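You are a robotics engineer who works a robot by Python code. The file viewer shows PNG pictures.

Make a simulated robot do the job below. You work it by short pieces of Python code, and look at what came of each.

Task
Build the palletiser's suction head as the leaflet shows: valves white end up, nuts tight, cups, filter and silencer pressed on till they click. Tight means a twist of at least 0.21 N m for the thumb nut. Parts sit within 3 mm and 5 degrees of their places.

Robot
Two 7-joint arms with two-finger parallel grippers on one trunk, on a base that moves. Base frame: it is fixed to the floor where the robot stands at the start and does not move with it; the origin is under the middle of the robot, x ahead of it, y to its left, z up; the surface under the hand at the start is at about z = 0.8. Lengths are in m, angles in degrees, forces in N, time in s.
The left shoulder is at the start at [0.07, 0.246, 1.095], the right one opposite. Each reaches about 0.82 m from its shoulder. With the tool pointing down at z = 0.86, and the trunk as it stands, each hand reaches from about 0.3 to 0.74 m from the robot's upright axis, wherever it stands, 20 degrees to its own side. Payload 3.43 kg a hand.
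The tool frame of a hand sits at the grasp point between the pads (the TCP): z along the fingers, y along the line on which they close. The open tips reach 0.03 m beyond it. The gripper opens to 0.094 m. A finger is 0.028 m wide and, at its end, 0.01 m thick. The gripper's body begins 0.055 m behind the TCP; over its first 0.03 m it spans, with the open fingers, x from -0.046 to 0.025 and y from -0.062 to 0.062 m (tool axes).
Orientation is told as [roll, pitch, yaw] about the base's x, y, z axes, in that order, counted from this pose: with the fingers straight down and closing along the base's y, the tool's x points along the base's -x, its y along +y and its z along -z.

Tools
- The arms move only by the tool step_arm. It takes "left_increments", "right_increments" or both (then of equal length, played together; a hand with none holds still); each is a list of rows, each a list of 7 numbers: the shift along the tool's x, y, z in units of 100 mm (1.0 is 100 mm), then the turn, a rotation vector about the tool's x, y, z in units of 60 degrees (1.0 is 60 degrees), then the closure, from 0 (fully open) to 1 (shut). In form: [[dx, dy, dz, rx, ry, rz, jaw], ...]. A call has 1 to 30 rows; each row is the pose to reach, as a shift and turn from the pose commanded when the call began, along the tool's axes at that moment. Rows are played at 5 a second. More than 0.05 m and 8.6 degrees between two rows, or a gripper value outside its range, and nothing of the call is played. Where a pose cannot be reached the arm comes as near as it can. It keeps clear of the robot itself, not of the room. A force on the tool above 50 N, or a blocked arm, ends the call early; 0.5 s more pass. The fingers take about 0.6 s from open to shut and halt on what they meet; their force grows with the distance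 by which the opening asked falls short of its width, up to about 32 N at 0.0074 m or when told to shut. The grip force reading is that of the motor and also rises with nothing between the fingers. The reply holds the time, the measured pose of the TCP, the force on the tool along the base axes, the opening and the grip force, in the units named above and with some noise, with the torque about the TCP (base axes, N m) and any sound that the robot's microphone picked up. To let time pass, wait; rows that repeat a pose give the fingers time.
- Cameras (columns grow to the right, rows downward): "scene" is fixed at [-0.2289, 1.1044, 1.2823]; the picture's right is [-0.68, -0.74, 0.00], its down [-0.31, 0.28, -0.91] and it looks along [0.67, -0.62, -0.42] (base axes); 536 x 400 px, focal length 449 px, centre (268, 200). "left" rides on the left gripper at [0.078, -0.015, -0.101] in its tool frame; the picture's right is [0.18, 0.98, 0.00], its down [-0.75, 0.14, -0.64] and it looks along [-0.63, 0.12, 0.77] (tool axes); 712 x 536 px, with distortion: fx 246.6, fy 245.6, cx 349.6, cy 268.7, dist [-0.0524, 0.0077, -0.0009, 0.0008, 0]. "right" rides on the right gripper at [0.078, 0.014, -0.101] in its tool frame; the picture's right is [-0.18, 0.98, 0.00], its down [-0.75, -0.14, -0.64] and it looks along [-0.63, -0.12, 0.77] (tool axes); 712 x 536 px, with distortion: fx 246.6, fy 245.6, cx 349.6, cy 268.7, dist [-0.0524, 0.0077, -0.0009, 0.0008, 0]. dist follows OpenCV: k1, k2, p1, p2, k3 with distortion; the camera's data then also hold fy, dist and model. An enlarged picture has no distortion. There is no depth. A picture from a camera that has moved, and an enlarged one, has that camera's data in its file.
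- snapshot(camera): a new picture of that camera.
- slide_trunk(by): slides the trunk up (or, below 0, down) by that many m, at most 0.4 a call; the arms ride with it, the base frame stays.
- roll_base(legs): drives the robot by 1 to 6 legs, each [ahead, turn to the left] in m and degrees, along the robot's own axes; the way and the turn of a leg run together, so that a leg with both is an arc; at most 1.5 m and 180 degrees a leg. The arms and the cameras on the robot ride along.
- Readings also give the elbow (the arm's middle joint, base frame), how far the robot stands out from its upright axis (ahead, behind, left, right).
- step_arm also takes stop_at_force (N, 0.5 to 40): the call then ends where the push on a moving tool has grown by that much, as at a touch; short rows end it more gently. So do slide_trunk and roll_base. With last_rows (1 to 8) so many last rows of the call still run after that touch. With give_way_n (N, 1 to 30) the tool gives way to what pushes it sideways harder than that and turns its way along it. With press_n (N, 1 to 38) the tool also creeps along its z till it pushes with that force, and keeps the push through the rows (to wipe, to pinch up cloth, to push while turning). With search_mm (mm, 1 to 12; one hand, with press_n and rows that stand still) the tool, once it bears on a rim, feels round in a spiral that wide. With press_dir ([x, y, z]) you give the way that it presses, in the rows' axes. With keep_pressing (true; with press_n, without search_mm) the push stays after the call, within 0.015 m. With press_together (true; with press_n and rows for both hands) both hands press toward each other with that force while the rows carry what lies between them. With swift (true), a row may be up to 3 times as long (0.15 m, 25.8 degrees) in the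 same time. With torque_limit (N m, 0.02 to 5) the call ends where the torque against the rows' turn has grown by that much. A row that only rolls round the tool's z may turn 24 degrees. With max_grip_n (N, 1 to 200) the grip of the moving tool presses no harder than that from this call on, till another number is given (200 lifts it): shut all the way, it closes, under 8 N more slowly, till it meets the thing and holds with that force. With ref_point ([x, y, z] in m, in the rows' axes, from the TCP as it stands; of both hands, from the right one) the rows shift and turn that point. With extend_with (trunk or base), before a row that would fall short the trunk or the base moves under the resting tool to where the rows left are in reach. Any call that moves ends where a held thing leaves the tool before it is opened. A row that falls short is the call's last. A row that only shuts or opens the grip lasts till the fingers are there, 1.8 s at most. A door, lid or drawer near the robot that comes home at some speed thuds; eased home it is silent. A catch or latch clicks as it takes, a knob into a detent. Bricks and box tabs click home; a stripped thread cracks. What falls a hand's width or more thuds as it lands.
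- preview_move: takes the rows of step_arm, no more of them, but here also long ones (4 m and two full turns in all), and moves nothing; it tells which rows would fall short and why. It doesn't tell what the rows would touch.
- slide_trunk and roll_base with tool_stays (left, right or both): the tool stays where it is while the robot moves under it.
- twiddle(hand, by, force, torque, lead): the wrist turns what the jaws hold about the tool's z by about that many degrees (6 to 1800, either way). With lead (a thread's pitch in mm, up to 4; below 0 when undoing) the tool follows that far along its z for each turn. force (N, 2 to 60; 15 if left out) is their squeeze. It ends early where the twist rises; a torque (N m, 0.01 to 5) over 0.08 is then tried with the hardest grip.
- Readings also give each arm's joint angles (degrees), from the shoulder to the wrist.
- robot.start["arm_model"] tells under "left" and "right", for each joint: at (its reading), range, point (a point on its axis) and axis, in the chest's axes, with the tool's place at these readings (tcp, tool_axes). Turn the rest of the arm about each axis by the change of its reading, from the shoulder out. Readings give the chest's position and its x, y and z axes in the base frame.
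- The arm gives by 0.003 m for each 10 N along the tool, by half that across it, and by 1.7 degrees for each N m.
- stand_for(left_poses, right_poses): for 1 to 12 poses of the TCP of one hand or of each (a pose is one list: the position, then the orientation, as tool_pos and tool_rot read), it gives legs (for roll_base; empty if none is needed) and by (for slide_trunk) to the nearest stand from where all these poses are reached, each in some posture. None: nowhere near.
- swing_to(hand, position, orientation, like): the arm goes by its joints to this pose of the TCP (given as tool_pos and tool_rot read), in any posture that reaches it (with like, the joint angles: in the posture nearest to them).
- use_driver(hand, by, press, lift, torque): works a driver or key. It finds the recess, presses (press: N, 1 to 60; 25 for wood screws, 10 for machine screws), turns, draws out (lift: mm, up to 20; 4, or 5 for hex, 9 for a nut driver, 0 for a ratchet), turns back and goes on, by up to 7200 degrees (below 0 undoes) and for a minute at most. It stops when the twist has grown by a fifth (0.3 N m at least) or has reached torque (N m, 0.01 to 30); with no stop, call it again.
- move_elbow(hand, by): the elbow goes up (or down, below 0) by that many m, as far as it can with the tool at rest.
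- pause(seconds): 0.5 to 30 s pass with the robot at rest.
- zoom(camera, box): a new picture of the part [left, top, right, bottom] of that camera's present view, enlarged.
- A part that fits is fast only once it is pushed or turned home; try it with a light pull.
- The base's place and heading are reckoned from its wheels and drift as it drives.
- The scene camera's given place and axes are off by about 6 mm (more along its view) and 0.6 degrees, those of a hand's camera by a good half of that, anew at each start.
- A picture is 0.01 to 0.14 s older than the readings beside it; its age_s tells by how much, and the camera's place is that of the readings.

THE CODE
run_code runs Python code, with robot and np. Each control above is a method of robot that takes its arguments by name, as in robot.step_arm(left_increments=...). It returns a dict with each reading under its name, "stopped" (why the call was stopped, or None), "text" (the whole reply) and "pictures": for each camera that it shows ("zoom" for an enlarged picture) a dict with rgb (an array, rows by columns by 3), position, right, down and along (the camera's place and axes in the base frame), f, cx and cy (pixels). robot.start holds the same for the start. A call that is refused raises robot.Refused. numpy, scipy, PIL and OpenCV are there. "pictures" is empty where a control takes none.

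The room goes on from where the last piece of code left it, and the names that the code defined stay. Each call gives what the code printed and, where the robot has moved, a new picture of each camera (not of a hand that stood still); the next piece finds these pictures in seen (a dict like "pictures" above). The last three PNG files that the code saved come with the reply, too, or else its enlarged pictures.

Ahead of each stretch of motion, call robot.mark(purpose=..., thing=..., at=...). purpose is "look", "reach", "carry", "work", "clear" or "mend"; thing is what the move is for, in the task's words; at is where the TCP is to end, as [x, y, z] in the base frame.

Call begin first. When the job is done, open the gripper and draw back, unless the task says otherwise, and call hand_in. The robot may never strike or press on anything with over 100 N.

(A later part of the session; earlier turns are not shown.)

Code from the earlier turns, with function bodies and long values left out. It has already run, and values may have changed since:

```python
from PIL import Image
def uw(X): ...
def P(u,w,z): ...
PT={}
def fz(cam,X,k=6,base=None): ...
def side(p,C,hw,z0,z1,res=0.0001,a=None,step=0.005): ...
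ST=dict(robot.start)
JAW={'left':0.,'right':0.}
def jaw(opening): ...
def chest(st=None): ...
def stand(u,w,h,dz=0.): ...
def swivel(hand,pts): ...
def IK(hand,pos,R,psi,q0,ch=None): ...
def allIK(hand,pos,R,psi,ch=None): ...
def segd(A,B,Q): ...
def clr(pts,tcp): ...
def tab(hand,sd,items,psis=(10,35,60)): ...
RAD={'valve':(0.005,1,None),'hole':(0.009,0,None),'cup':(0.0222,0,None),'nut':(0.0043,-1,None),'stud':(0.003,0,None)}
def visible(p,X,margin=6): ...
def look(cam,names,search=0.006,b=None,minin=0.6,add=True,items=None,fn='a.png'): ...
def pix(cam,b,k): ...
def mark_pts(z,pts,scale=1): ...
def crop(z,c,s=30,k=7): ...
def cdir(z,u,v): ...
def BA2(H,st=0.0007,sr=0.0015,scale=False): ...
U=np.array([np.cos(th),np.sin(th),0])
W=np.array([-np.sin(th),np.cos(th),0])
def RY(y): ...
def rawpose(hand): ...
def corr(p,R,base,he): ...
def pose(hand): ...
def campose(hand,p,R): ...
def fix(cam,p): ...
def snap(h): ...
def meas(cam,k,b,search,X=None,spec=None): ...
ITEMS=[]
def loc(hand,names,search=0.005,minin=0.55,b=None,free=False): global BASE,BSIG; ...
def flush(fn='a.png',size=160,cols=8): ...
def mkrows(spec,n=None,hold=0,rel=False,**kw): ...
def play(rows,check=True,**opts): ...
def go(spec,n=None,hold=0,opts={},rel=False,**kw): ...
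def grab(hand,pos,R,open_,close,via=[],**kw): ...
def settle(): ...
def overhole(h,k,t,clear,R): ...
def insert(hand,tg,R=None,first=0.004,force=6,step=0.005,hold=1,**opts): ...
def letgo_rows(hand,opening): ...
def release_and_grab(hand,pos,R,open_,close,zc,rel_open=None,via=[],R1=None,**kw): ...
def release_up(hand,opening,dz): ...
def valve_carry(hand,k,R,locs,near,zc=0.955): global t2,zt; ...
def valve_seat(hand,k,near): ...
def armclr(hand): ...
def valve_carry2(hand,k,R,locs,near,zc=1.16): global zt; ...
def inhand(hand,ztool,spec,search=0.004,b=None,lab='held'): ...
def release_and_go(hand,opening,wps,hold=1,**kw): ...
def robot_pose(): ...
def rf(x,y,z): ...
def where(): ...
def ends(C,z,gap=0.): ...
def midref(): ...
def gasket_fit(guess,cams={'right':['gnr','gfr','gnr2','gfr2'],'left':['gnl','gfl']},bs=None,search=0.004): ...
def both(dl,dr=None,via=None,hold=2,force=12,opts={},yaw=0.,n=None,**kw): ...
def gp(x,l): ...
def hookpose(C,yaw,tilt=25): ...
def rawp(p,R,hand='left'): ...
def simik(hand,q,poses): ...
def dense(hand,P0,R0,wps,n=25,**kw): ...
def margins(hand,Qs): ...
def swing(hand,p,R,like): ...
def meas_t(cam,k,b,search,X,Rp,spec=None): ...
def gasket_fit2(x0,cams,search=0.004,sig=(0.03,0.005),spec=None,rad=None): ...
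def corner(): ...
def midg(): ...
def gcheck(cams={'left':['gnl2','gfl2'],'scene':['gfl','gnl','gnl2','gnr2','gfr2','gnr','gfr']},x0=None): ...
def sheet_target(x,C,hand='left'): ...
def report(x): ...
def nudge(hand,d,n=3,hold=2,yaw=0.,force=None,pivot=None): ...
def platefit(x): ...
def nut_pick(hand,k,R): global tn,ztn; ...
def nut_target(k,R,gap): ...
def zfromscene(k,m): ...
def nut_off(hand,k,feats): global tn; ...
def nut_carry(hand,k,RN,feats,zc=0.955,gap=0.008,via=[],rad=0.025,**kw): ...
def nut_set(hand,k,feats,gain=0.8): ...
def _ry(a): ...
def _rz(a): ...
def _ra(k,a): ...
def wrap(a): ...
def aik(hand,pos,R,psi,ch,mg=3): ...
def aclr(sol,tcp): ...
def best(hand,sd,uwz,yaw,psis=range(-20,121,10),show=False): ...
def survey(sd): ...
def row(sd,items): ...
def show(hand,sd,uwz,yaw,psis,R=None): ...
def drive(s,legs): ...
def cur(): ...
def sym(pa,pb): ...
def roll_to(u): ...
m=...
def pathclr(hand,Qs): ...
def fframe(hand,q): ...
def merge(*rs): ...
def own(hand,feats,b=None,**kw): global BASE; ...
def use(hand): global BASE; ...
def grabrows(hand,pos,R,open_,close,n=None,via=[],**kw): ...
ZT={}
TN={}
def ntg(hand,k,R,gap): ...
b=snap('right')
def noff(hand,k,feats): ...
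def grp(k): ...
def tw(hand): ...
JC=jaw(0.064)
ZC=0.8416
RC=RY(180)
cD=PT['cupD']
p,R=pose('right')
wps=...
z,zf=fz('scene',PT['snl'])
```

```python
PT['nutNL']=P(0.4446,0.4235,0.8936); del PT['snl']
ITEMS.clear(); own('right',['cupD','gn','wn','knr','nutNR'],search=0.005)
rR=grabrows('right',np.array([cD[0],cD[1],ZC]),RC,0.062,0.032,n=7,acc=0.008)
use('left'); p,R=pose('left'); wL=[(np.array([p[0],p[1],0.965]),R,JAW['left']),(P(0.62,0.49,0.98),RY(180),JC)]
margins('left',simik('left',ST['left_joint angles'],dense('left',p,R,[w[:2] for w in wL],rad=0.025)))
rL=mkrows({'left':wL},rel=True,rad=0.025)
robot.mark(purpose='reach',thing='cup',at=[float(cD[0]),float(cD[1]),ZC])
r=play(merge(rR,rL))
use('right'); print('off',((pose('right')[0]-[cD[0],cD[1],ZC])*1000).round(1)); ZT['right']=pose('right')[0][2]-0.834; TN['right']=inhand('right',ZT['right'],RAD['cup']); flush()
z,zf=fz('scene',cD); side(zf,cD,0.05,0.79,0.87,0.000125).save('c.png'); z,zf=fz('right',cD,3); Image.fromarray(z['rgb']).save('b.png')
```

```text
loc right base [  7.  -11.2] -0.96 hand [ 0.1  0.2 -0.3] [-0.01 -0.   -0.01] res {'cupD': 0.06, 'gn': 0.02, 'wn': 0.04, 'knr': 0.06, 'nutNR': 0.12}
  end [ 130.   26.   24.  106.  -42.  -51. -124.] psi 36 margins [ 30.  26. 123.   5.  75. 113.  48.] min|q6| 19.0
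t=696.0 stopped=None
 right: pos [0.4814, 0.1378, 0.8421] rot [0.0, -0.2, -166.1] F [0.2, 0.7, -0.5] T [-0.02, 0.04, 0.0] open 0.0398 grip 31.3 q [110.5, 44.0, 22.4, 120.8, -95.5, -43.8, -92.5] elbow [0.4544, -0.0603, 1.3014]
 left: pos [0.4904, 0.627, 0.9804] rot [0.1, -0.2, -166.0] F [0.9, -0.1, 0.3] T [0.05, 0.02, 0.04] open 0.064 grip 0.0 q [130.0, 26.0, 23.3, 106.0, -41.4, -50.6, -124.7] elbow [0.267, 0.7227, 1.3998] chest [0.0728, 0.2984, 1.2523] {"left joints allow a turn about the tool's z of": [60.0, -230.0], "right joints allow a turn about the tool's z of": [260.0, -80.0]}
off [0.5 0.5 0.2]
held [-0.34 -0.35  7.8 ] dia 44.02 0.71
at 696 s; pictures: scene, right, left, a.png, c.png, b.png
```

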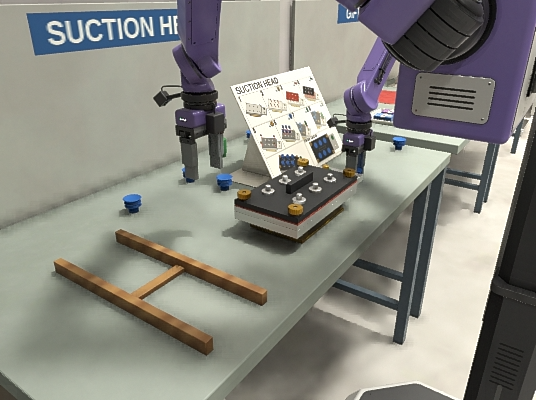

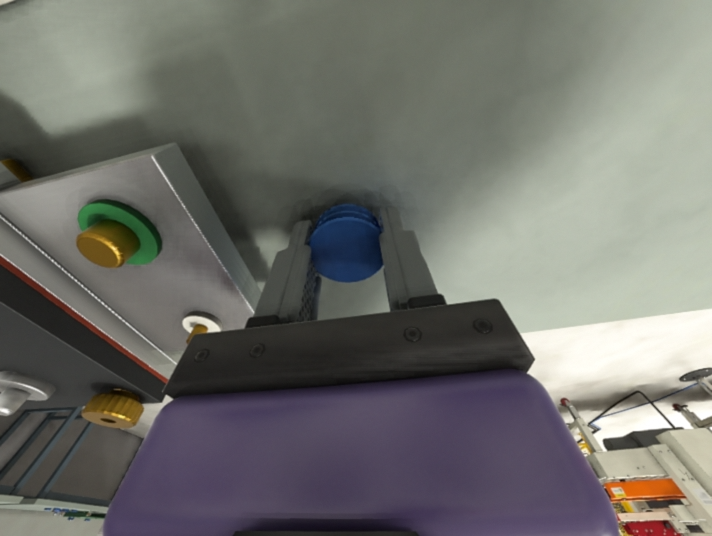

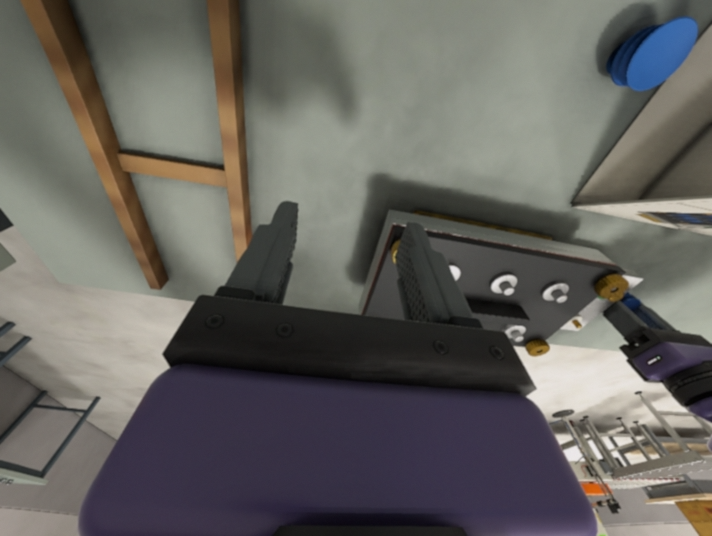

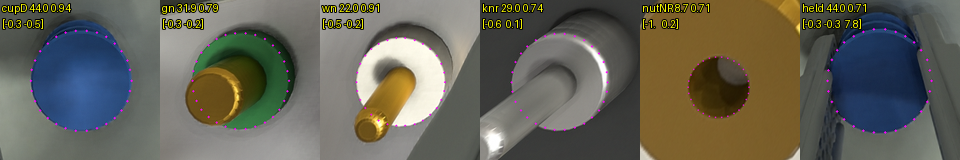

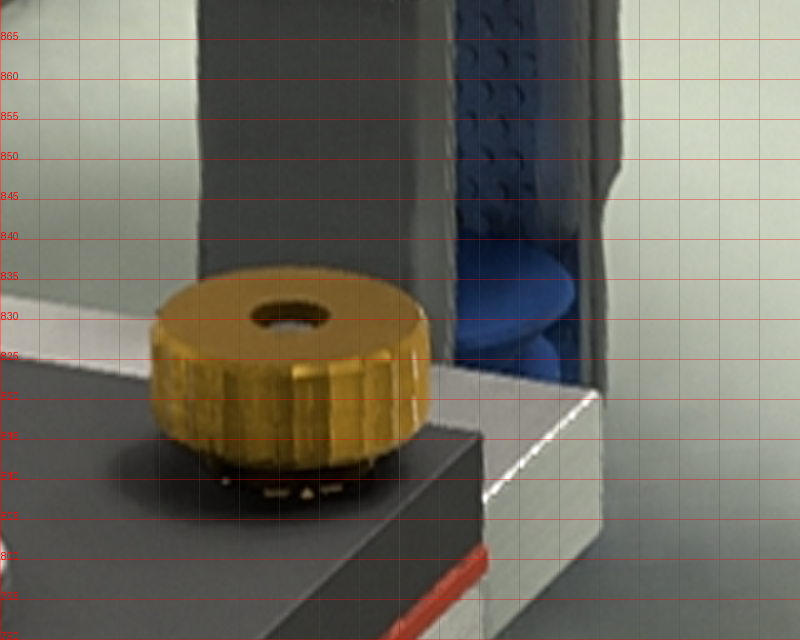

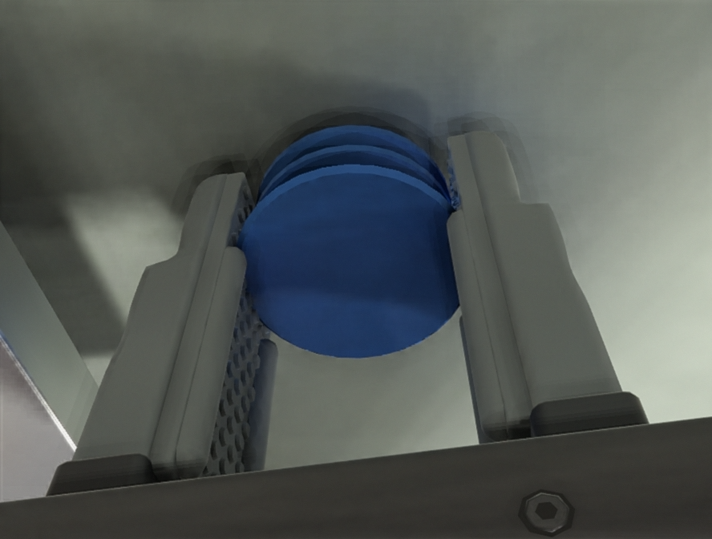

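```python
del PT['cupD']; CH=0.036; ZK=0.8833
def ctg(hand,k,R,zb,H=CH,Rg=None):
    """TCP for the held part's foot at height zb over nipple k (part upright)"""
    return np.array([PT[k][0],PT[k][1],zb+H])-R@TN[hand]
def coff(hand,k,feats,H=CH,spec=None,**kw):
    b=snap(hand); own(hand,feats,b=b,minin=0.6,**kw); TN[hand]=inhand(hand,ZT[hand],spec or RAD['cup'],b=b)
    p,R=pose(hand); e=p+R@TN[hand]-[0,0,H]-PT[k]; print(hand,'foot - collar (u,w,z)',(np.array([e@U,e@W,e[2]])*1000).round(2)); return e
def ccarry(hand,k,R,zb=0.902,zc=0.965,via=[],H=CH,rad=0.025,thing='cup',up=True):
    use(hand); p,R0=pose(hand); tg=ctg(hand,k,R,zb,H)
    wps=([(np.array([p[0],p[1],zc]),R0)] if up else [])+via+[(np.array([tg[0],tg[1],zc]),R),(tg,R)]
    Qs=simik(hand,ST[hand+'_joint angles'],dense(hand,p,R0,wps+[(tg-[0,0,0.02],R)],rad=rad)); margins(hand,Qs); pathclr(hand,Qs)
    return mkrows({hand:[(a,b_,JAW[hand]) for a,b_ in wps]},rel=True,hold=2,rad=rad),[float(x) for x in ctg(hand,k,R,PT[k][2],H)]
z,zf=fz('scene',PT['knl']); side(zf,PT['knl'],0.025,0.87,0.91,0.0001,step=0.002).save('b.png')
rows,at=ccarry('right','knm',RC); robot.mark(purpose='carry',thing='cup',at=at); r=play(rows)
ITEMS.clear(); FK6=['kfr','kfm','kfl','knl','knr','nutR','nutL']; e=coff('right','knm',FK6); flush()
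z,zf=fz('scene',PT['knm']+[0,0,0.02]); side(zf,PT['knm'],0.04,0.87,0.95,0.0001).save('c.png')
```

```text
end [114.  -2.  49. 112. -64. -52. -66.] psi 46 margins [ 34.  21.  95.  10.  69. 108.  72.] min|q6| 44.0
  arm-axis clearance to leaflet: min 0.234 end 0.315
t=699.3 stopped=None
 right: pos [0.3868, 0.4051, 0.9466] rot [0.1, 0.2, -166.1] F [0.2, 0.5, 0.0] T [0.0, 0.01, -0.01] open 0.0401 grip 31.7 q [116.0, -0.5, 51.6, 113.3, -61.5, -54.2, -66.3] elbow [0.4549, 0.1661, 1.3585] chest [0.0735, 0.297, 1.25] {'left_mean force': [0.27, 0.25, 0.25], 'right_mean force': [-0.29, -0.09, -0.25], "right joints allow a turn about the tool's z of": [100.0, -120.0]}
loc right base [  6.2 -10.9] -1.01 hand [-0.7  0.3 -0.9] [ 0.01  0.02 -0.02] res {'kfr': 0.1, 'kfm': 0.14, 'kfl': 0.11, 'knl': 0.04, 'knr': 0.15}
held [-1.22 -0.46  7.79] dia 42.43 0.63
right foot - collar (u,w,z) [ 0.14  0.52 18.61]
at 699 s; pictures: scene, right, b.png, a.png, c.png
```

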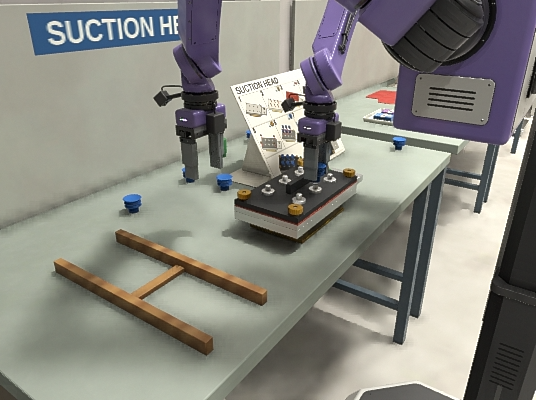

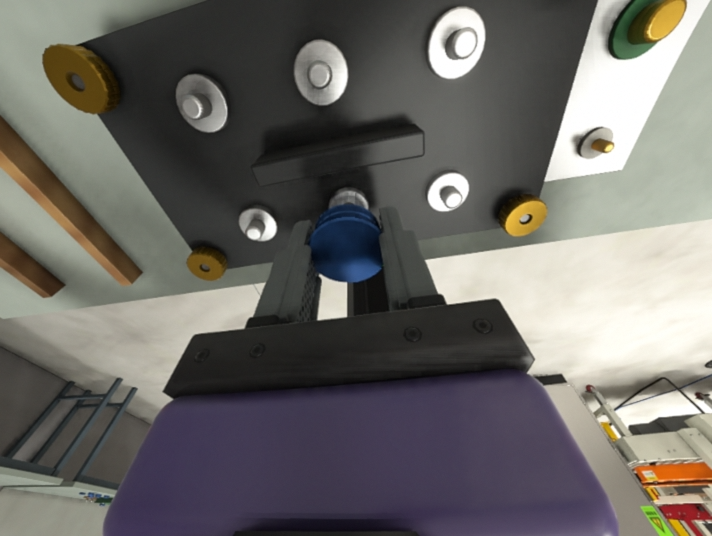

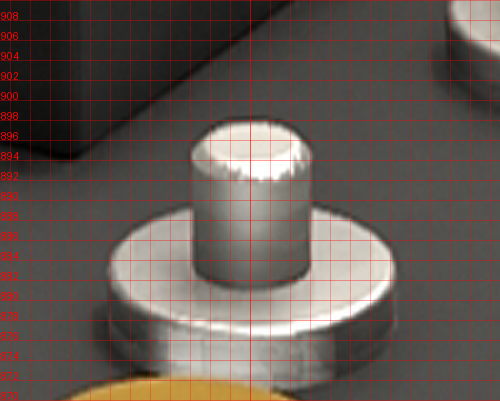

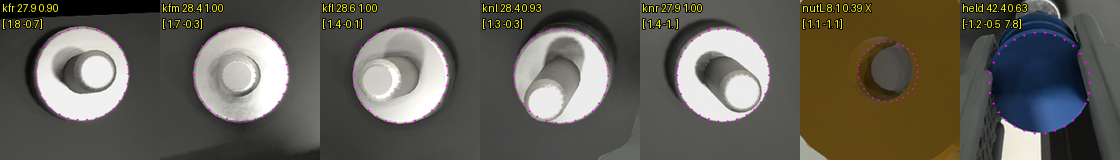

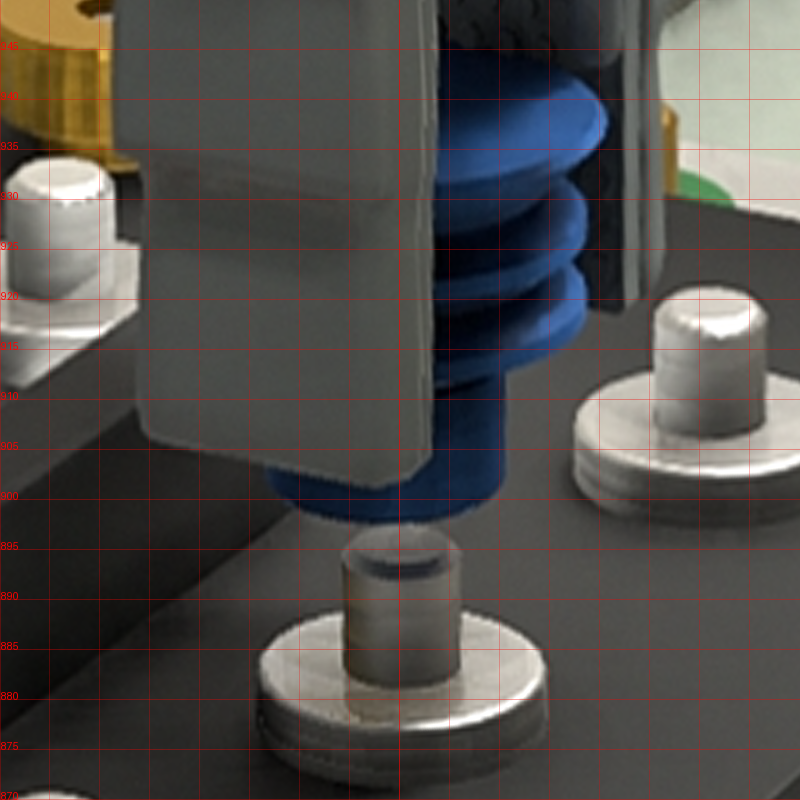

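```python
TN['right']=np.array([-0.0001,-0.00035,0.0078])
def coff(hand,k,feats,H=CH,**kw):
    b=snap(hand); own(hand,feats,b=b,minin=0.6,**kw)
    p,R=pose(hand); e=p+R@TN[hand]-[0,0,H]-PT[k]; print(hand,'foot - collar (u,w,z)',(np.array([e@U,e@W,e[2]])*1000).round(2)); return e
def sv(k,fn='c.png',z0=0.87,z1=0.94): z,zf=fz('scene',PT[k]+[0,0,0.02]); side(zf,PT[k],0.04,z0,z1,0.0001).save(fn)
p,R=pose('right'); e=p+R@TN['right']-[0,0,CH]-PT['knm']; print(uw(e)*1000)
insert('right',p-e+[0,0,-0.002],first=0.004,step=0.003,force=5); print(r['text'][-200:] if False else '')
ITEMS.clear(); e=coff('right','knm',FK6[:5]); sv('knm')
```

```text
[ 1.2635  0.4158 18.6045]
t=701.6 stopped=stopped in row 9 (right hand): the force on the tool changed by as much as was asked; the commanded pose now lies on the row's line, as far along as the tool got
 right: pos [0.3846, 0.4064, 0.9274] rot [0.3, 0.1, -166.2] F [2.9, 0.1, -1.2] T [-0.11, -0.1, -0.02] open 0.0401 grip 31.6 q [114.3, -2.5, 49.7, 112.3, -63.9, -52.2, -65.3] elbow [0.455, 0.1755, 1.3513] chest [0.0745, 0.2978, 1.2507] {"right joints allow a turn about the tool's z of": [100.0, -120.0], 'heard': 'snap', 'stopped in row 9 (right hand)': "the force on the tool changed by as much as was asked; the commanded pose now lies on the row's line, as far along as the tool got"}
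 off [-1.   2.   1.4]

loc right base [  6.4 -11.6] -0.98 hand [ 0.1 -0.7 -0. ] [-0.   -0.    0.01] res {'kfr': 0.11, 'kfm': 0.14, 'kfl': 0.06, 'knl': 0.09, 'knr': 0.04}
right foot - collar (u,w,z) [0.01 0.11 0.27]
at 702 s; pictures: scene, right, c.png
```

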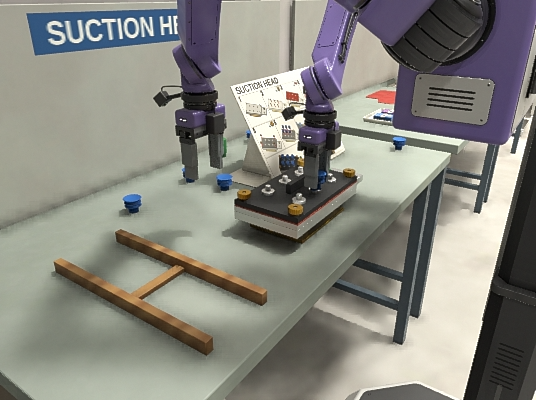

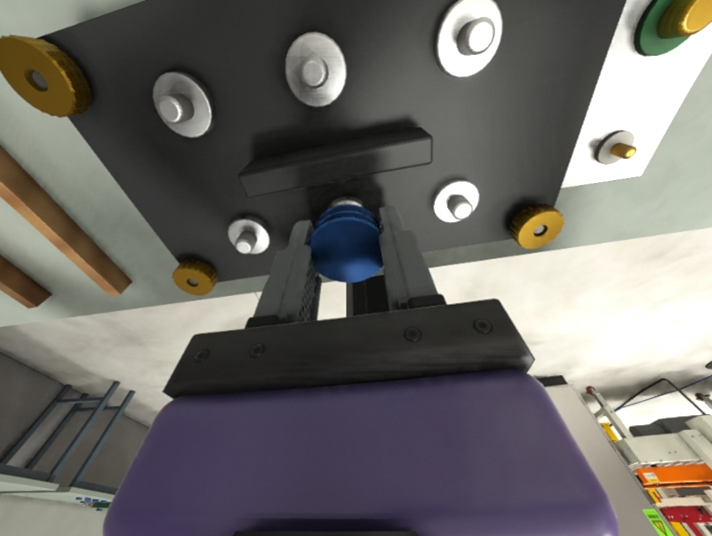

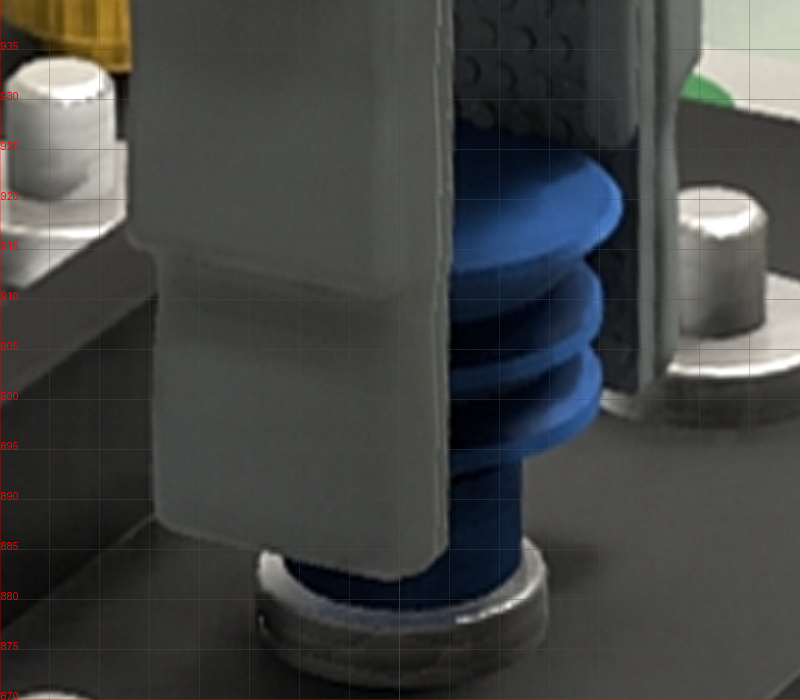

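```python
def pull(hand,d=0.0015,thing='cup'):
    p,R=pose(hand); robot.mark(purpose='work',thing=thing,at=[float(x) for x in p+[0,0,d]])
    v=R.T@np.array([0,0,d])/0.1; rows=[[*map(float,v*s),0.,0.,0.,float(JAW[hand])] for s in(0.5,1,1,1,1)]
    r=play({hand+'_increments':rows}); print('rose',round((pose(hand)[0][2]-p[2])*1000,2),'mm; mean force',r.get(hand+'_mean force')); return r
r=pull('right'); sv('knm')
```

```text
t=702.7 stopped=None
 right: pos [0.3846, 0.4064, 0.9274] rot [0.2, 0.0, -166.2] F [2.7, 1.5, -3.8] T [-0.05, -0.03, -0.01] open 0.0401 grip 31.2 q [114.3, -2.4, 49.7, 112.3, -64.0, -52.0, -65.4] elbow [0.455, 0.1755, 1.3513] chest [0.0745, 0.2979, 1.2508] {'left_mean force': [0.38, 0.17, 0.16], 'right_mean force': [3.55, 1.0, -4.12], "right joints allow a turn about the tool's z of": [100.0, -120.0]}
rose 0.0 mm; mean force [3.55, 1.0, -4.12]
at 703 s; pictures: scene, c.png
```

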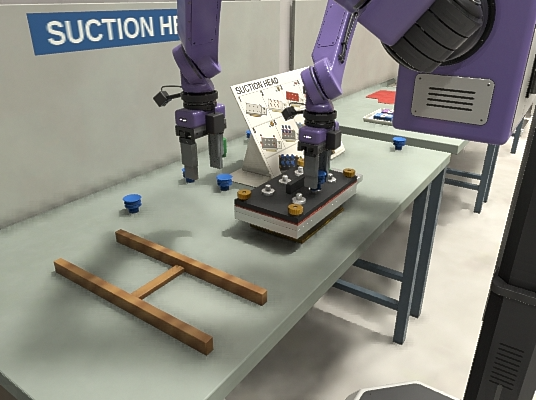

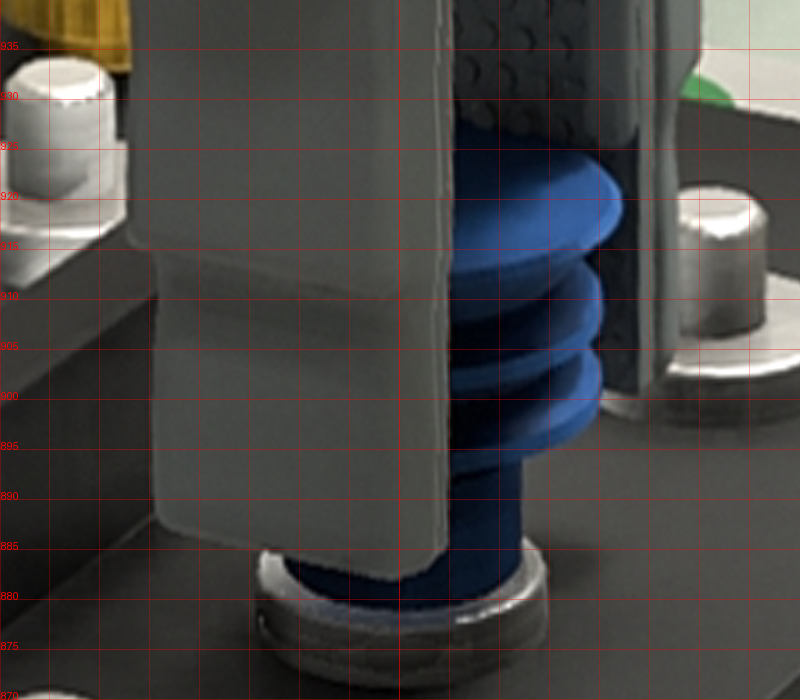

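```python
def placed(k,name): PT[name]=PT[k]+[0,0,CH]; PT['_'+k]=PT.pop(k)
placed('knm','cupnm')
cF=PT['cupF']; p,R=pose('right')
wps=[(np.array([p[0],p[1],0.975]),R,jaw(0.052)),(np.array([cF[0],cF[1],0.95]),RC,JC),(np.array([cF[0],cF[1],0.89]),RC,JC)]
Qs=simik('right',ST['right_joint angles'],dense('right',p,R,[w[:2] for w in wps]+[(np.array([cF[0],cF[1],ZC]),RC)],rad=0.025)); margins('right',Qs); pathclr('right',Qs)
robot.mark(purpose='reach',thing='cup',at=[float(cF[0]),float(cF[1]),ZC])
r=release_and_go('right',0.052,wps,hold=2,rad=0.025)
ITEMS.clear(); b=snap('right'); m=meas('right','cupF',b,0.008); print((m['c']-m['X'])*1000,m['inl'],m['r']); ITEMS.append(('cupF',m['dbg'])); flush(); sv('_knm')
```

```text
end [ 181.   90.  -39.   82.  -67.  -61. -173.] psi 61 margins [-16.  21.  94.   6.  88. 100.  -1.] min|q6| 53.0
  arm-axis clearance to leaflet: min 0.269 end 0.269
NOT MOVED: right hand would fall short: row 19, 20, 21, 22, 23, 24, 25 (row 19: joint 1, 7 at its end (1 is at the shoulder); short by 0.02 m and 0.0 degrees; another posture of the arm reaches the last pose; with extend_with the robot looks for a place from which the rows are in reach)
Traceback (most recent call last):
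  File "code127", line 7, in <module>
    r=release_and_go('right',0.052,wps,hold=2,rad=0.025)
  File "code41", line 4, in release_and_go
    return play({hand+'_increments':rr})
  File "code29", line 20, in play
    if 'every row is in reach' not in pv['text'] or 'fall short' in pv['text']: print('NOT MOVED:',pv['text']); raise RuntimeError('preview')
                                                                                                                ^^^^^^^^^^^^^^^^^^^^^^^^^^^^^
RuntimeError: preview
at 703 s; pictures: scene
```

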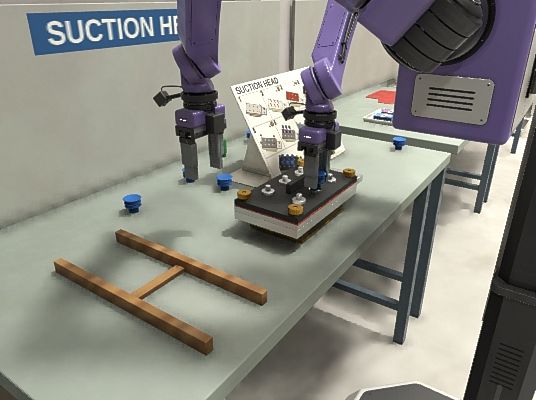

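```python
s=cur(); SD=(s[0],s[1],s[2],ST['chest position'][2]-1.094)
show('right',SD,(0.497,-0.341,0.8416),130,(0,20,35,50,70,90)); show('right',SD,(0.497,-0.341,0.92),130,(0,20,35,50,70,90))
p,R=pose('right')
for yaw in (130,90):
  for via in ([],[(P(0.62,0.0,0.97),RY(150))],[(P(0.56,0.05,0.93),RY(150))]):
    wps=[(np.array([p[0],p[1],0.975]),R)]+via+[(np.array([cF[0],cF[1],0.91]),RY(yaw)),(np.array([cF[0],cF[1],ZC]),RY(yaw))]
    Qs=simik('right',ST['right_joint angles'],dense('right',p,R,wps,rad=0.025,n=40)); print(yaw,len(via),end=''); margins('right',Qs)
```

```text
right (0.497, -0.341, 0.8416) yaw 130
   psi 0 None
   psi 20 clr 0.269 elbow [ 0.34 -0.24  1.31] [[127.0, 62.0, -15.0, 82.0, 134.0, 36.0, 13.0], [127.0, 62.0, -15.0, 82.0, -28.0, -36.0, -149.0]]
   psi 35 clr 0.269 elbow [ 0.3  -0.25  1.29] [[133.0, 72.0, -10.0, 82.0, 110.0, 44.0, 22.0], [133.0, 72.0, -10.0, 82.0, -47.0, -44.0, -135.0]]
   psi 50 clr 0.269 elbow [ 0.26 -0.27  1.26] [[139.0, 82.0, -5.0, 82.0, 92.0, 54.0, 25.0], [139.0, 82.0, -5.0, 82.0, -60.0, -54.0, -127.0]]
   psi 70 clr 0.269 elbow [ 0.22 -0.27  1.21] [[144.0, 96.0, 4.0, 82.0, 70.0, 68.0, 22.0], [144.0, 96.0, 4.0, 82.0, -73.0, -68.0, -121.0]]
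   psi 90 clr 0.269 elbow [ 0.2  -0.25  1.15] [[152.0, 110.0, 11.0, 82.0, 50.0, 83.0, 15.0], [152.0, 110.0, 11.0, 82.0, -82.0, -83.0, -117.0]]
right (0.497, -0.341, 0.92) yaw 130
   psi 0 None
   psi 20 clr 0.305 elbow [ 0.32 -0.22  1.37] [[148.0, 55.0, -31.0, 91.0, 135.0, 41.0, 10.0], [148.0, 55.0, -31.0, 91.0, -24.0, -41.0, -148.0]]
   psi 35 clr 0.305 elbow [ 0.28 -0.25  1.35] [[160.0, 65.0, -31.0, 91.0, 113.0, 49.0, 19.0], [160.0, 65.0, -31.0, 91.0, -42.0, -49.0, -135.0]]
   psi 50 clr 0.305 elbow [ 0.24 -0.26  1.31] [[-2.0, 106.0, 142.0, 91.0, 94.0, 60.0, 23.0], [-2.0, 106.0, 142.0, 91.0, -54.0, -60.0, -125.0]]
   psi 70 clr 0.305 elbow [ 0.2  -0.27  1.25] [[67.0, 98.0, 87.0, 91.0, 72.0, 76.0, 21.0], [67.0, 98.0, 87.0, 91.0, -66.0, -76.0, -117.0]]
   psi 90 clr 0.305 elbow [ 0.18 -0.26  1.19] [[-49.0, 73.0, -143.0, 91.0, 51.0, 92.0, 13.0], [-49.0, 73.0, -143.0, 91.0, -74.0, -92.0, -112.0], [131.0, 107.0, 37.0, 91.0, 51.0, 92.0, 13.0], [131.0, 107.0, 37.0, 91.0, -74.0, -92.0, -112.0]]
130 0  end [ 163.   90.  -21.   82.  -67.  -61. -123.] psi 61 margins [  0.  21.  94.   8.  85. 103.  46.] min|q6| 48.0
130 1  end [ 174.   90.  -32.   82.  -67.  -61. -123.] psi 61 margins [-6. 21. 94. 24. 95. 90. 48.] min|q6| 53.0
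130 1  end [ 165.   90.  -23.   82.  -67.  -61. -123.] psi 61 margins [  0.  21.  94.  22.  92. 103.  46.] min|q6| 49.0
90 0  end [148.  89.  -7.  82. -67. -61. -83.] psi 60 margins [  5.  21.  94.   8.  86. 103.  82.] min|q6| 43.0
90 1  end [167.  90. -25.  82. -67. -61. -83.] psi 61 margins [-1. 21. 94. 24. 97. 98. 84.] min|q6| 53.0
90 1  end [155.  90. -13.  82. -67. -61. -83.] psi 61 margins [  5.  21.  94.  22.  93. 103.  83.] min|q6| 49.0
at 703 s; pictures: none, as the robot has not moved
```

```python
RF=RY(80)
wps=[(np.array([p[0],p[1],0.972]),R,jaw(0.052)),(np.array([cF[0],cF[1],0.905]),RF,JC),(np.array([cF[0],cF[1],0.885]),RF,JC)]
D=dense('right',p,R,[w[:2] for w in wps]+[(np.array([cF[0],cF[1],ZC]),RF)],rad=0.025,n=40); Qs=simik('right',ST['right_joint angles'],D); margins('right',Qs); pathclr('right',Qs)
print([uw(d[0]).round(3).tolist() for d in D[2:20:2]])
robot.mark(purpose='reach',thing='cup',at=[float(cF[0]),float(cF[1]),ZC])
r=release_and_go('right',0.052,wps,hold=2,rad=0.025)
ITEMS.clear(); b=snap('right'); m=meas('right','cupF',b,0.008); print((m['c']-m['X'])*1000,m['inl'],m['r']); ITEMS.append(('cupF',m['dbg'])); flush(); sv('_knm')
```

```text
end [140.  84.  -4.  82. -62. -55. -76.] psi 52 margins [  8.  21.  94.   8.  85. 108.  91.] min|q6| 41.0
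  arm-axis clearance to leaflet: min 0.269 end 0.269
[[0.465, 0.311, 0.944], [0.466, 0.3, 0.97], [0.468, 0.258, 0.966], [0.471, 0.215, 0.962], [0.473, 0.173, 0.957], [0.476, 0.13, 0.953], [0.479, 0.087, 0.949], [0.481, 0.044, 0.944], [0.484, 0.001, 0.94]]
t=708.9 stopped=None
 right: pos [0.5628, -0.2097, 0.884] rot [-0.5, -0.3, 93.8] F [0.4, -0.1, -0.1] T [0.0, -0.03, -0.01] open 0.0639 grip 0.0 q [149.2, 67.5, -24.2, 87.3, -42.3, -44.8, -87.0] elbow [0.339, -0.17, 1.3214] chest [0.0738, 0.2994, 1.2503] {'left_mean force': [0.18, 0.16, -0.1], 'right_mean force': [0.53, 0.62, -0.01], "right joints allow a turn about the tool's z of": [330.0, -90.0]}
[1.9006 3.239  0.    ] 1.0 0.022105101258143658
at 709 s; pictures: scene, right, a.png, c.png
```

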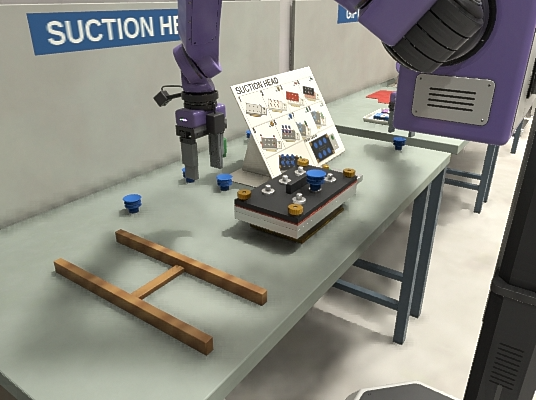

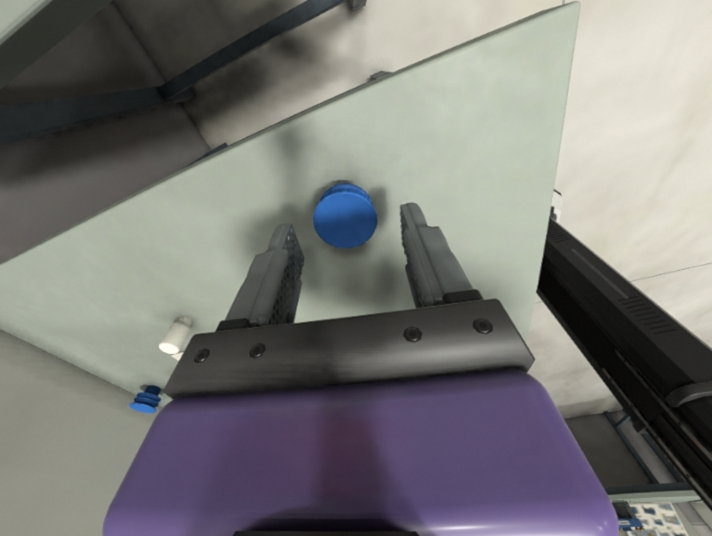

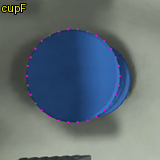

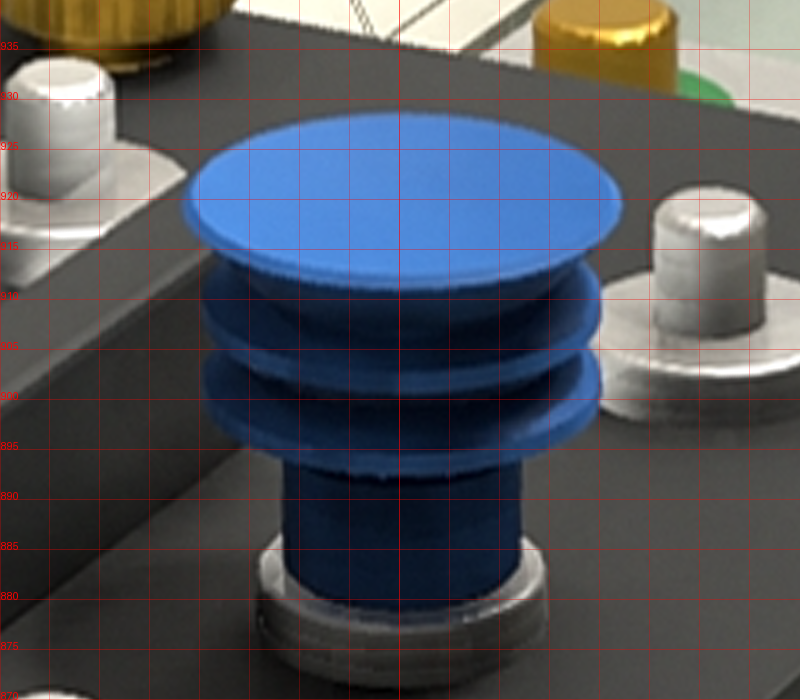

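```python
PT['cupnm'][2]=0.9198
z,zf=fz('right',PT['sil']-[0,0,0.02],6,base=b); side(zf,PT['sil'],0.03,0.785,0.855,0.0001).save('b.png')
cFm=m['c']; ITEMS.clear()
r=play(grabrows('right',np.array([cFm[0],cFm[1],ZC]),RF,0.062,0.032,n=6,acc=0.008))
assert 0.037<ST['right_opening']<0.043
print('off',((pose('right')[0]-[cFm[0],cFm[1],ZC])*1000).round(1)); ZT['right']=pose('right')[0][2]-0.834; TN['right']=inhand('right',ZT['right'],RAD['cup']); del PT['cupF']
rows,at=ccarry('right','knr',RY(0),via=[],zc=0.965,up=False) if False else (None,None)
use('right'); p,R=pose('right'); tg=ctg('right','knr',RY(0),0.902)
for yaw in (0,180):
    wps=[(p+[0,0,0.05],R),(P(0.49,0.06,0.96),RY(yaw*0.7+24)),(np.array([tg[0],tg[1],0.967]),RY(yaw)),(tg,RY(yaw)),(tg-[0,0,0.02],RY(yaw))]
    Qs=simik('right',ST['right_joint angles'],dense('right',p,R,wps,rad=0.025,n=40)); margins('right',Qs)
flush()
```

```text
t=711.6 stopped=None
 right: pos [0.5647, -0.2043, 0.8427] rot [0.1, 0.0, 93.8] F [0.4, 0.1, 0.1] T [0.01, -0.03, -0.01] open 0.0398 grip 31.7 q [132.8, 72.0, -8.8, 82.5, -47.3, -44.1, -84.5] elbow [0.3486, -0.1734, 1.2875] chest [0.0738, 0.2983, 1.2513] {'left_mean force': [-0.08, 0.07, -0.15], 'right_mean force': [0.28, -0.34, 0.23], "right joints allow a turn about the tool's z of": [330.0, -100.0]}
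off [-1.2  0.4  1.1]
held [ 0.52 -0.07  8.68] dia 43.56 0.8
  end [144. -28.  29. 122.  15. -15.  33.] psi -3 margins [ 19.  -5. 115.   9. 117. 118.  88.] min|q6| 11.0
  end [123.   1.  39. 122. -67. -39. -72.] psi 36 margins [ 16.  24. 104.   9.  94. 118.  87.] min|q6| 32.0
at 712 s; pictures: scene, right, b.png, a.png
```

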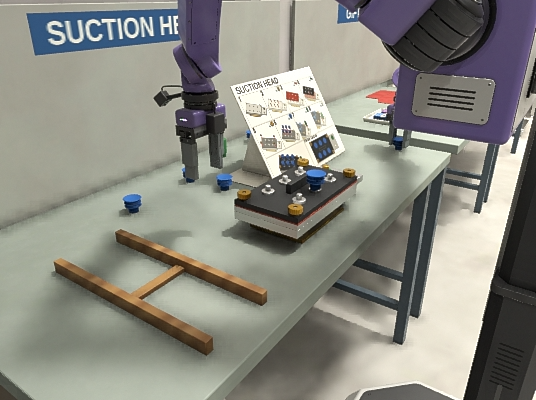

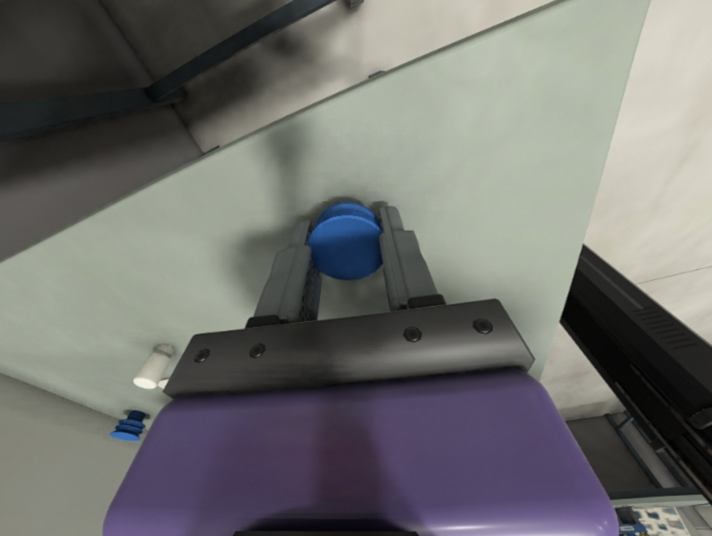

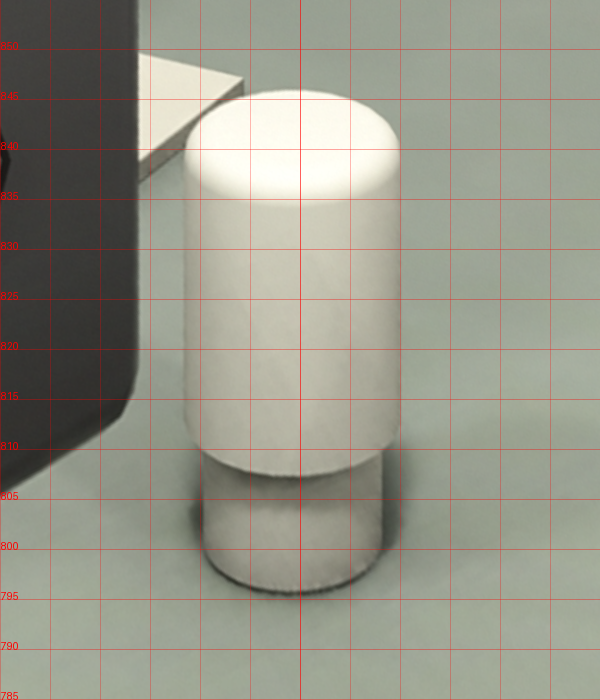

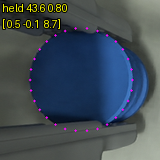

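```python
TN['right']=np.array([0.0006,-0.0003,0.0087]); PT['sil'][2]=0.838
use('right'); p,R=pose('right'); tg=ctg('right','knr',RC,0.902)
wps=[(p+[0,0,0.05],R),(P(0.49,0.06,0.965),RY(150)),(np.array([tg[0],tg[1],0.967]),RC),(tg,RC)]
robot.mark(purpose='carry',thing='cup',at=[float(x) for x in ctg('right','knr',RC,ZK)])
r=go({'right':[(a,b_,JAW['right']) for a,b_ in wps]},rel=True,hold=2,rad=0.025)
ITEMS.clear(); e=coff('right','knr',['kfr','kfm','kfl','wn','nutNR']); inhand('right',ZT['right'],RAD['cup']); flush(); sv('knr',z1=0.95)
```

```text
t=715.9 stopped=None
 right: pos [0.4016, 0.3381, 0.9476] rot [0.0, -0.3, -166.6] F [-0.1, 0.4, -0.2] T [0.02, -0.01, -0.02] open 0.0398 grip 31.9 q [125.7, 4.1, 41.6, 123.5, -62.4, -42.2, -73.8] elbow [0.4425, 0.1365, 1.4033] chest [0.0742, 0.2984, 1.2509] {'left_mean force': [0.26, -0.14, -0.06], 'right_mean force': [0.04, 0.46, -0.33], "right joints allow a turn about the tool's z of": [110.0, -110.0]}
loc right base [  6.8 -11.1] -0.98 hand [ 0.4  0.5 -0.3] [ 0.01 -0.01 -0.  ] res {'kfr': 0.01, 'kfm': 0.01, 'kfl': 0.02, 'wn': 0.06, 'nutNR': 0.14}
right foot - collar (u,w,z) [ 1.95  1.35 19.28]
held [ 0.44 -0.1   8.67] dia 43.8 0.74
at 716 s; pictures: scene, right, a.png, c.png
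```

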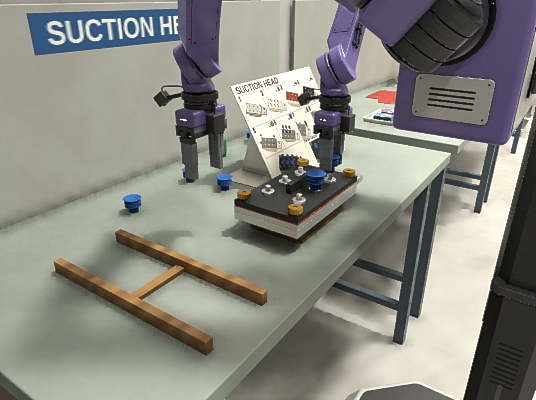

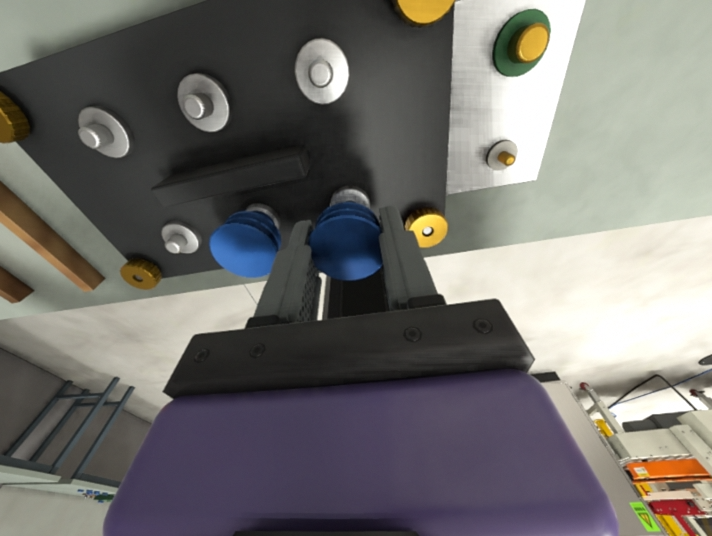

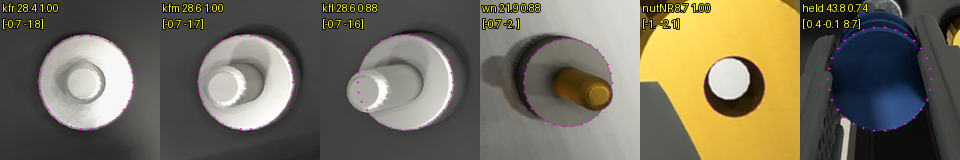

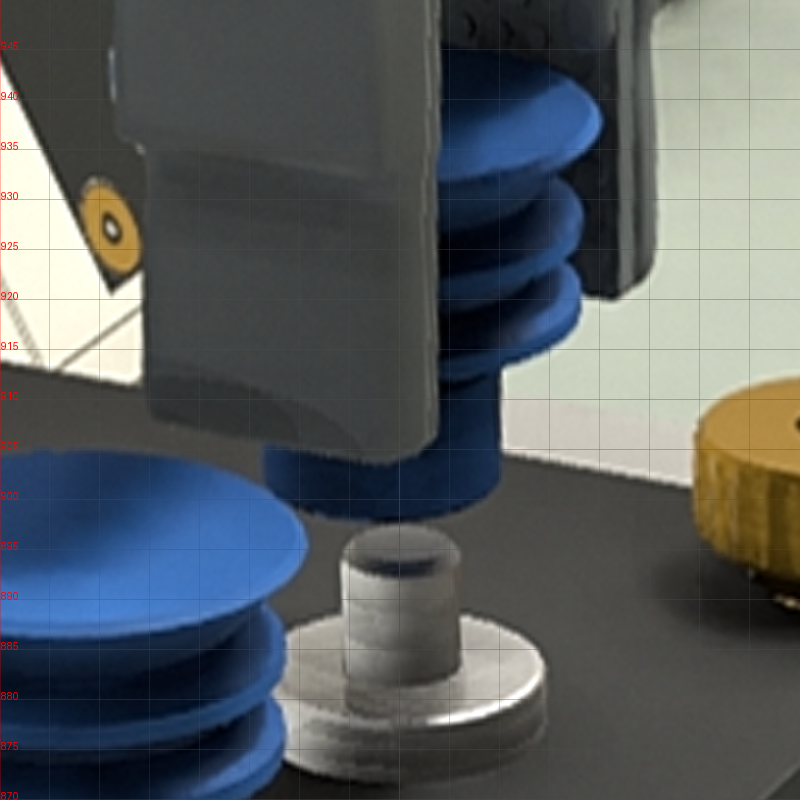

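```python
def cpress(hand,k,e,feats,H=CH,gain=0.8,thing='cup',force=5,over=0.002):
    use(hand); p,R=pose(hand); robot.mark(purpose='work',thing=thing,at=[float(x) for x in p-e])
    r=insert(hand,p-e*[gain,gain,1]+[0,0,-over],first=0.004,step=0.003,force=force); ITEMS.clear(); e=coff(hand,k,feats,H=H)
    snapd='snap' in str(r.get('heard','')) or 'click' in str(r.get('heard',''))
    if snapd and abs(e[2])<0.002: pull(hand,thing=thing)
    else: print('NO SNAP or not home')
    return snapd,e
ok,e=cpress('right','knr',e,['kfr','kfm','kfl','wn','nutNR']); sv('knr')
```

```text
t=717.5 stopped=stopped in row 5 (right hand): the force on the tool changed by as much as was asked; the commanded pose now lies on the row's line, as far along as the tool got
 right: pos [0.4019, 0.3374, 0.9396] rot [0.0, -0.4, -166.5] F [-1.5, 0.8, -1.8] T [0.07, 0.05, -0.02] open 0.0398 grip 31.9 q [124.9, 3.3, 40.6, 123.2, -63.9, -40.9, -73.3] elbow [0.4456, 0.1391, 1.4002] chest [0.0741, 0.2984, 1.2508] {"right joints allow a turn about the tool's z of": [100.0, -110.0], 'stopped in row 5 (right hand)': "the force on the tool changed by as much as was asked; the commanded pose now lies on the row's line, as far along as the tool got"}
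 off [ 1.6  0.7 13.3]
loc right base [  6.6 -11.3] -1.05 hand [-0.2 -0.2 -0.3] [-0.    0.   -0.03] res {'kfr': 0.09, 'kfm': 0.03, 'kfl': 0.06, 'wn': 0.09, 'nutNR': 0.12}
right foot - collar (u,w,z) [ 0.97 -0.14 11.26]
NO SNAP or not home
at 718 s; pictures: scene, right, c.png
```

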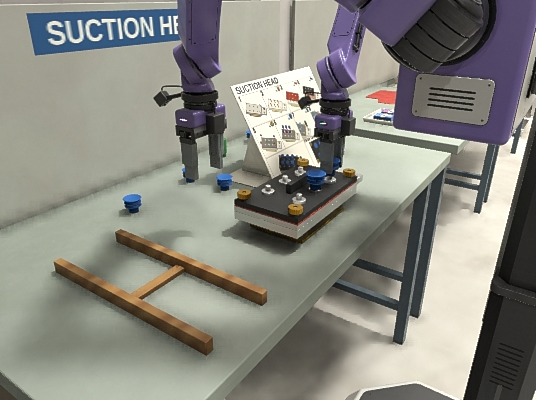

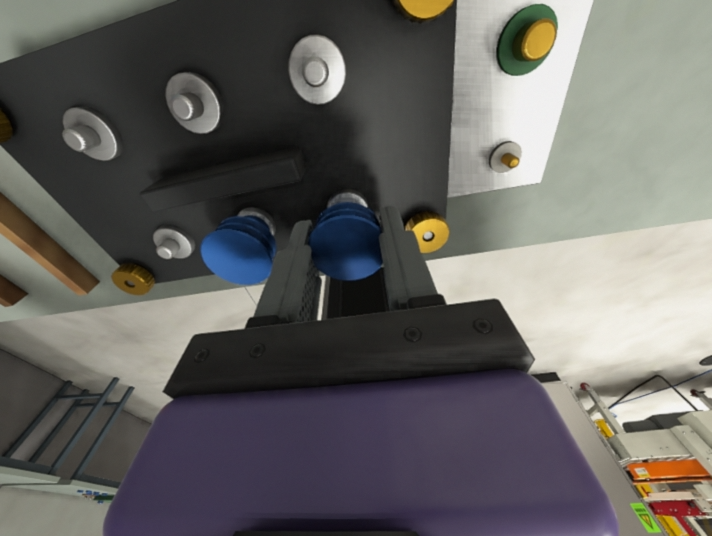

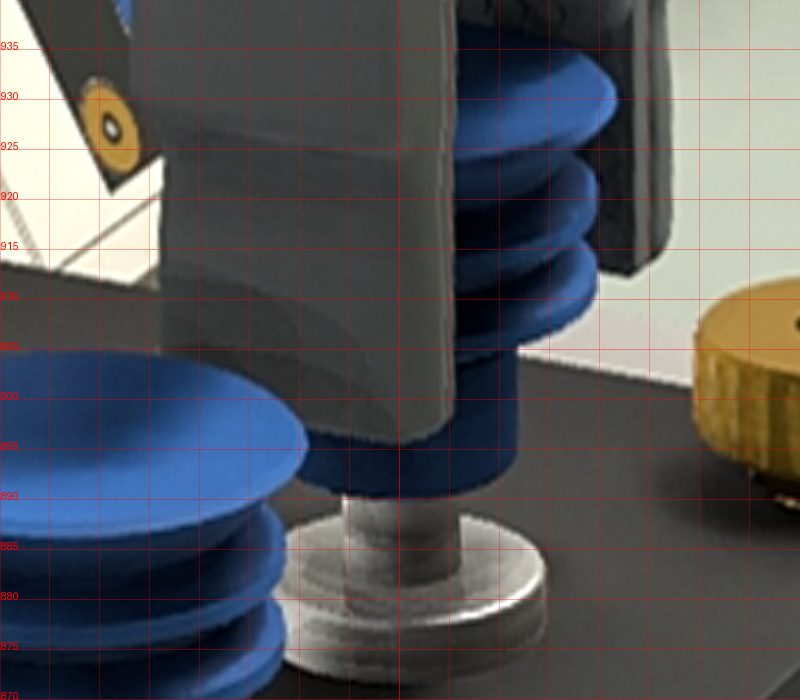

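```python
ok,e=cpress('right','knr',e,['kfr','kfm','kfl','wn','nutNR'],force=12,gain=0.9); sv('knr')
```

```text
t=719.1 stopped=None
 right: pos [0.4004, 0.3373, 0.9296] rot [-0.2, -0.3, -166.6] F [-0.4, 1.8, 7.3] T [0.11, 0.06, 0.02] open 0.0398 grip 31.4 q [123.7, 2.0, 39.4, 122.6, -66.3, -39.0, -72.3] elbow [0.4464, 0.1469, 1.3962] chest [0.0725, 0.299, 1.2511] {"right joints allow a turn about the tool's z of": [100.0, -110.0], 'heard': 'snap'}
 off [-0.6 -0.   3.3]
loc right base [  6.9 -11.4] -1.01 hand [ 0.3 -0.  -0.7] [ 0.02 -0.    0.01] res {'kfr': 0.09, 'kfm': 0.02, 'kfl': 0.05, 'wn': 0.01, 'nutNR': 0.17}
right foot - collar (u,w,z) [0.3  0.1  0.94]
t=720.2 stopped=None
 right: pos [0.4004, 0.3373, 0.9296] rot [-0.2, -0.3, -166.6] F [0.1, 2.0, 3.6] T [0.1, 0.04, -0.01] open 0.0398 grip 31.9 q [123.8, 1.9, 39.4, 122.6, -66.3, -39.0, -72.2] elbow [0.447, 0.1482, 1.3927] chest [0.0729, 0.2987, 1.251] {'left_mean force': [0.23, 0.29, 0.19], 'right_mean force': [-0.78, 2.06, 3.32], "right joints allow a turn about the tool's z of": [100.0, -110.0]}
rose 0.0 mm; mean force [-0.78, 2.06, 3.32]
at 720 s; pictures: scene, right, c.png
```

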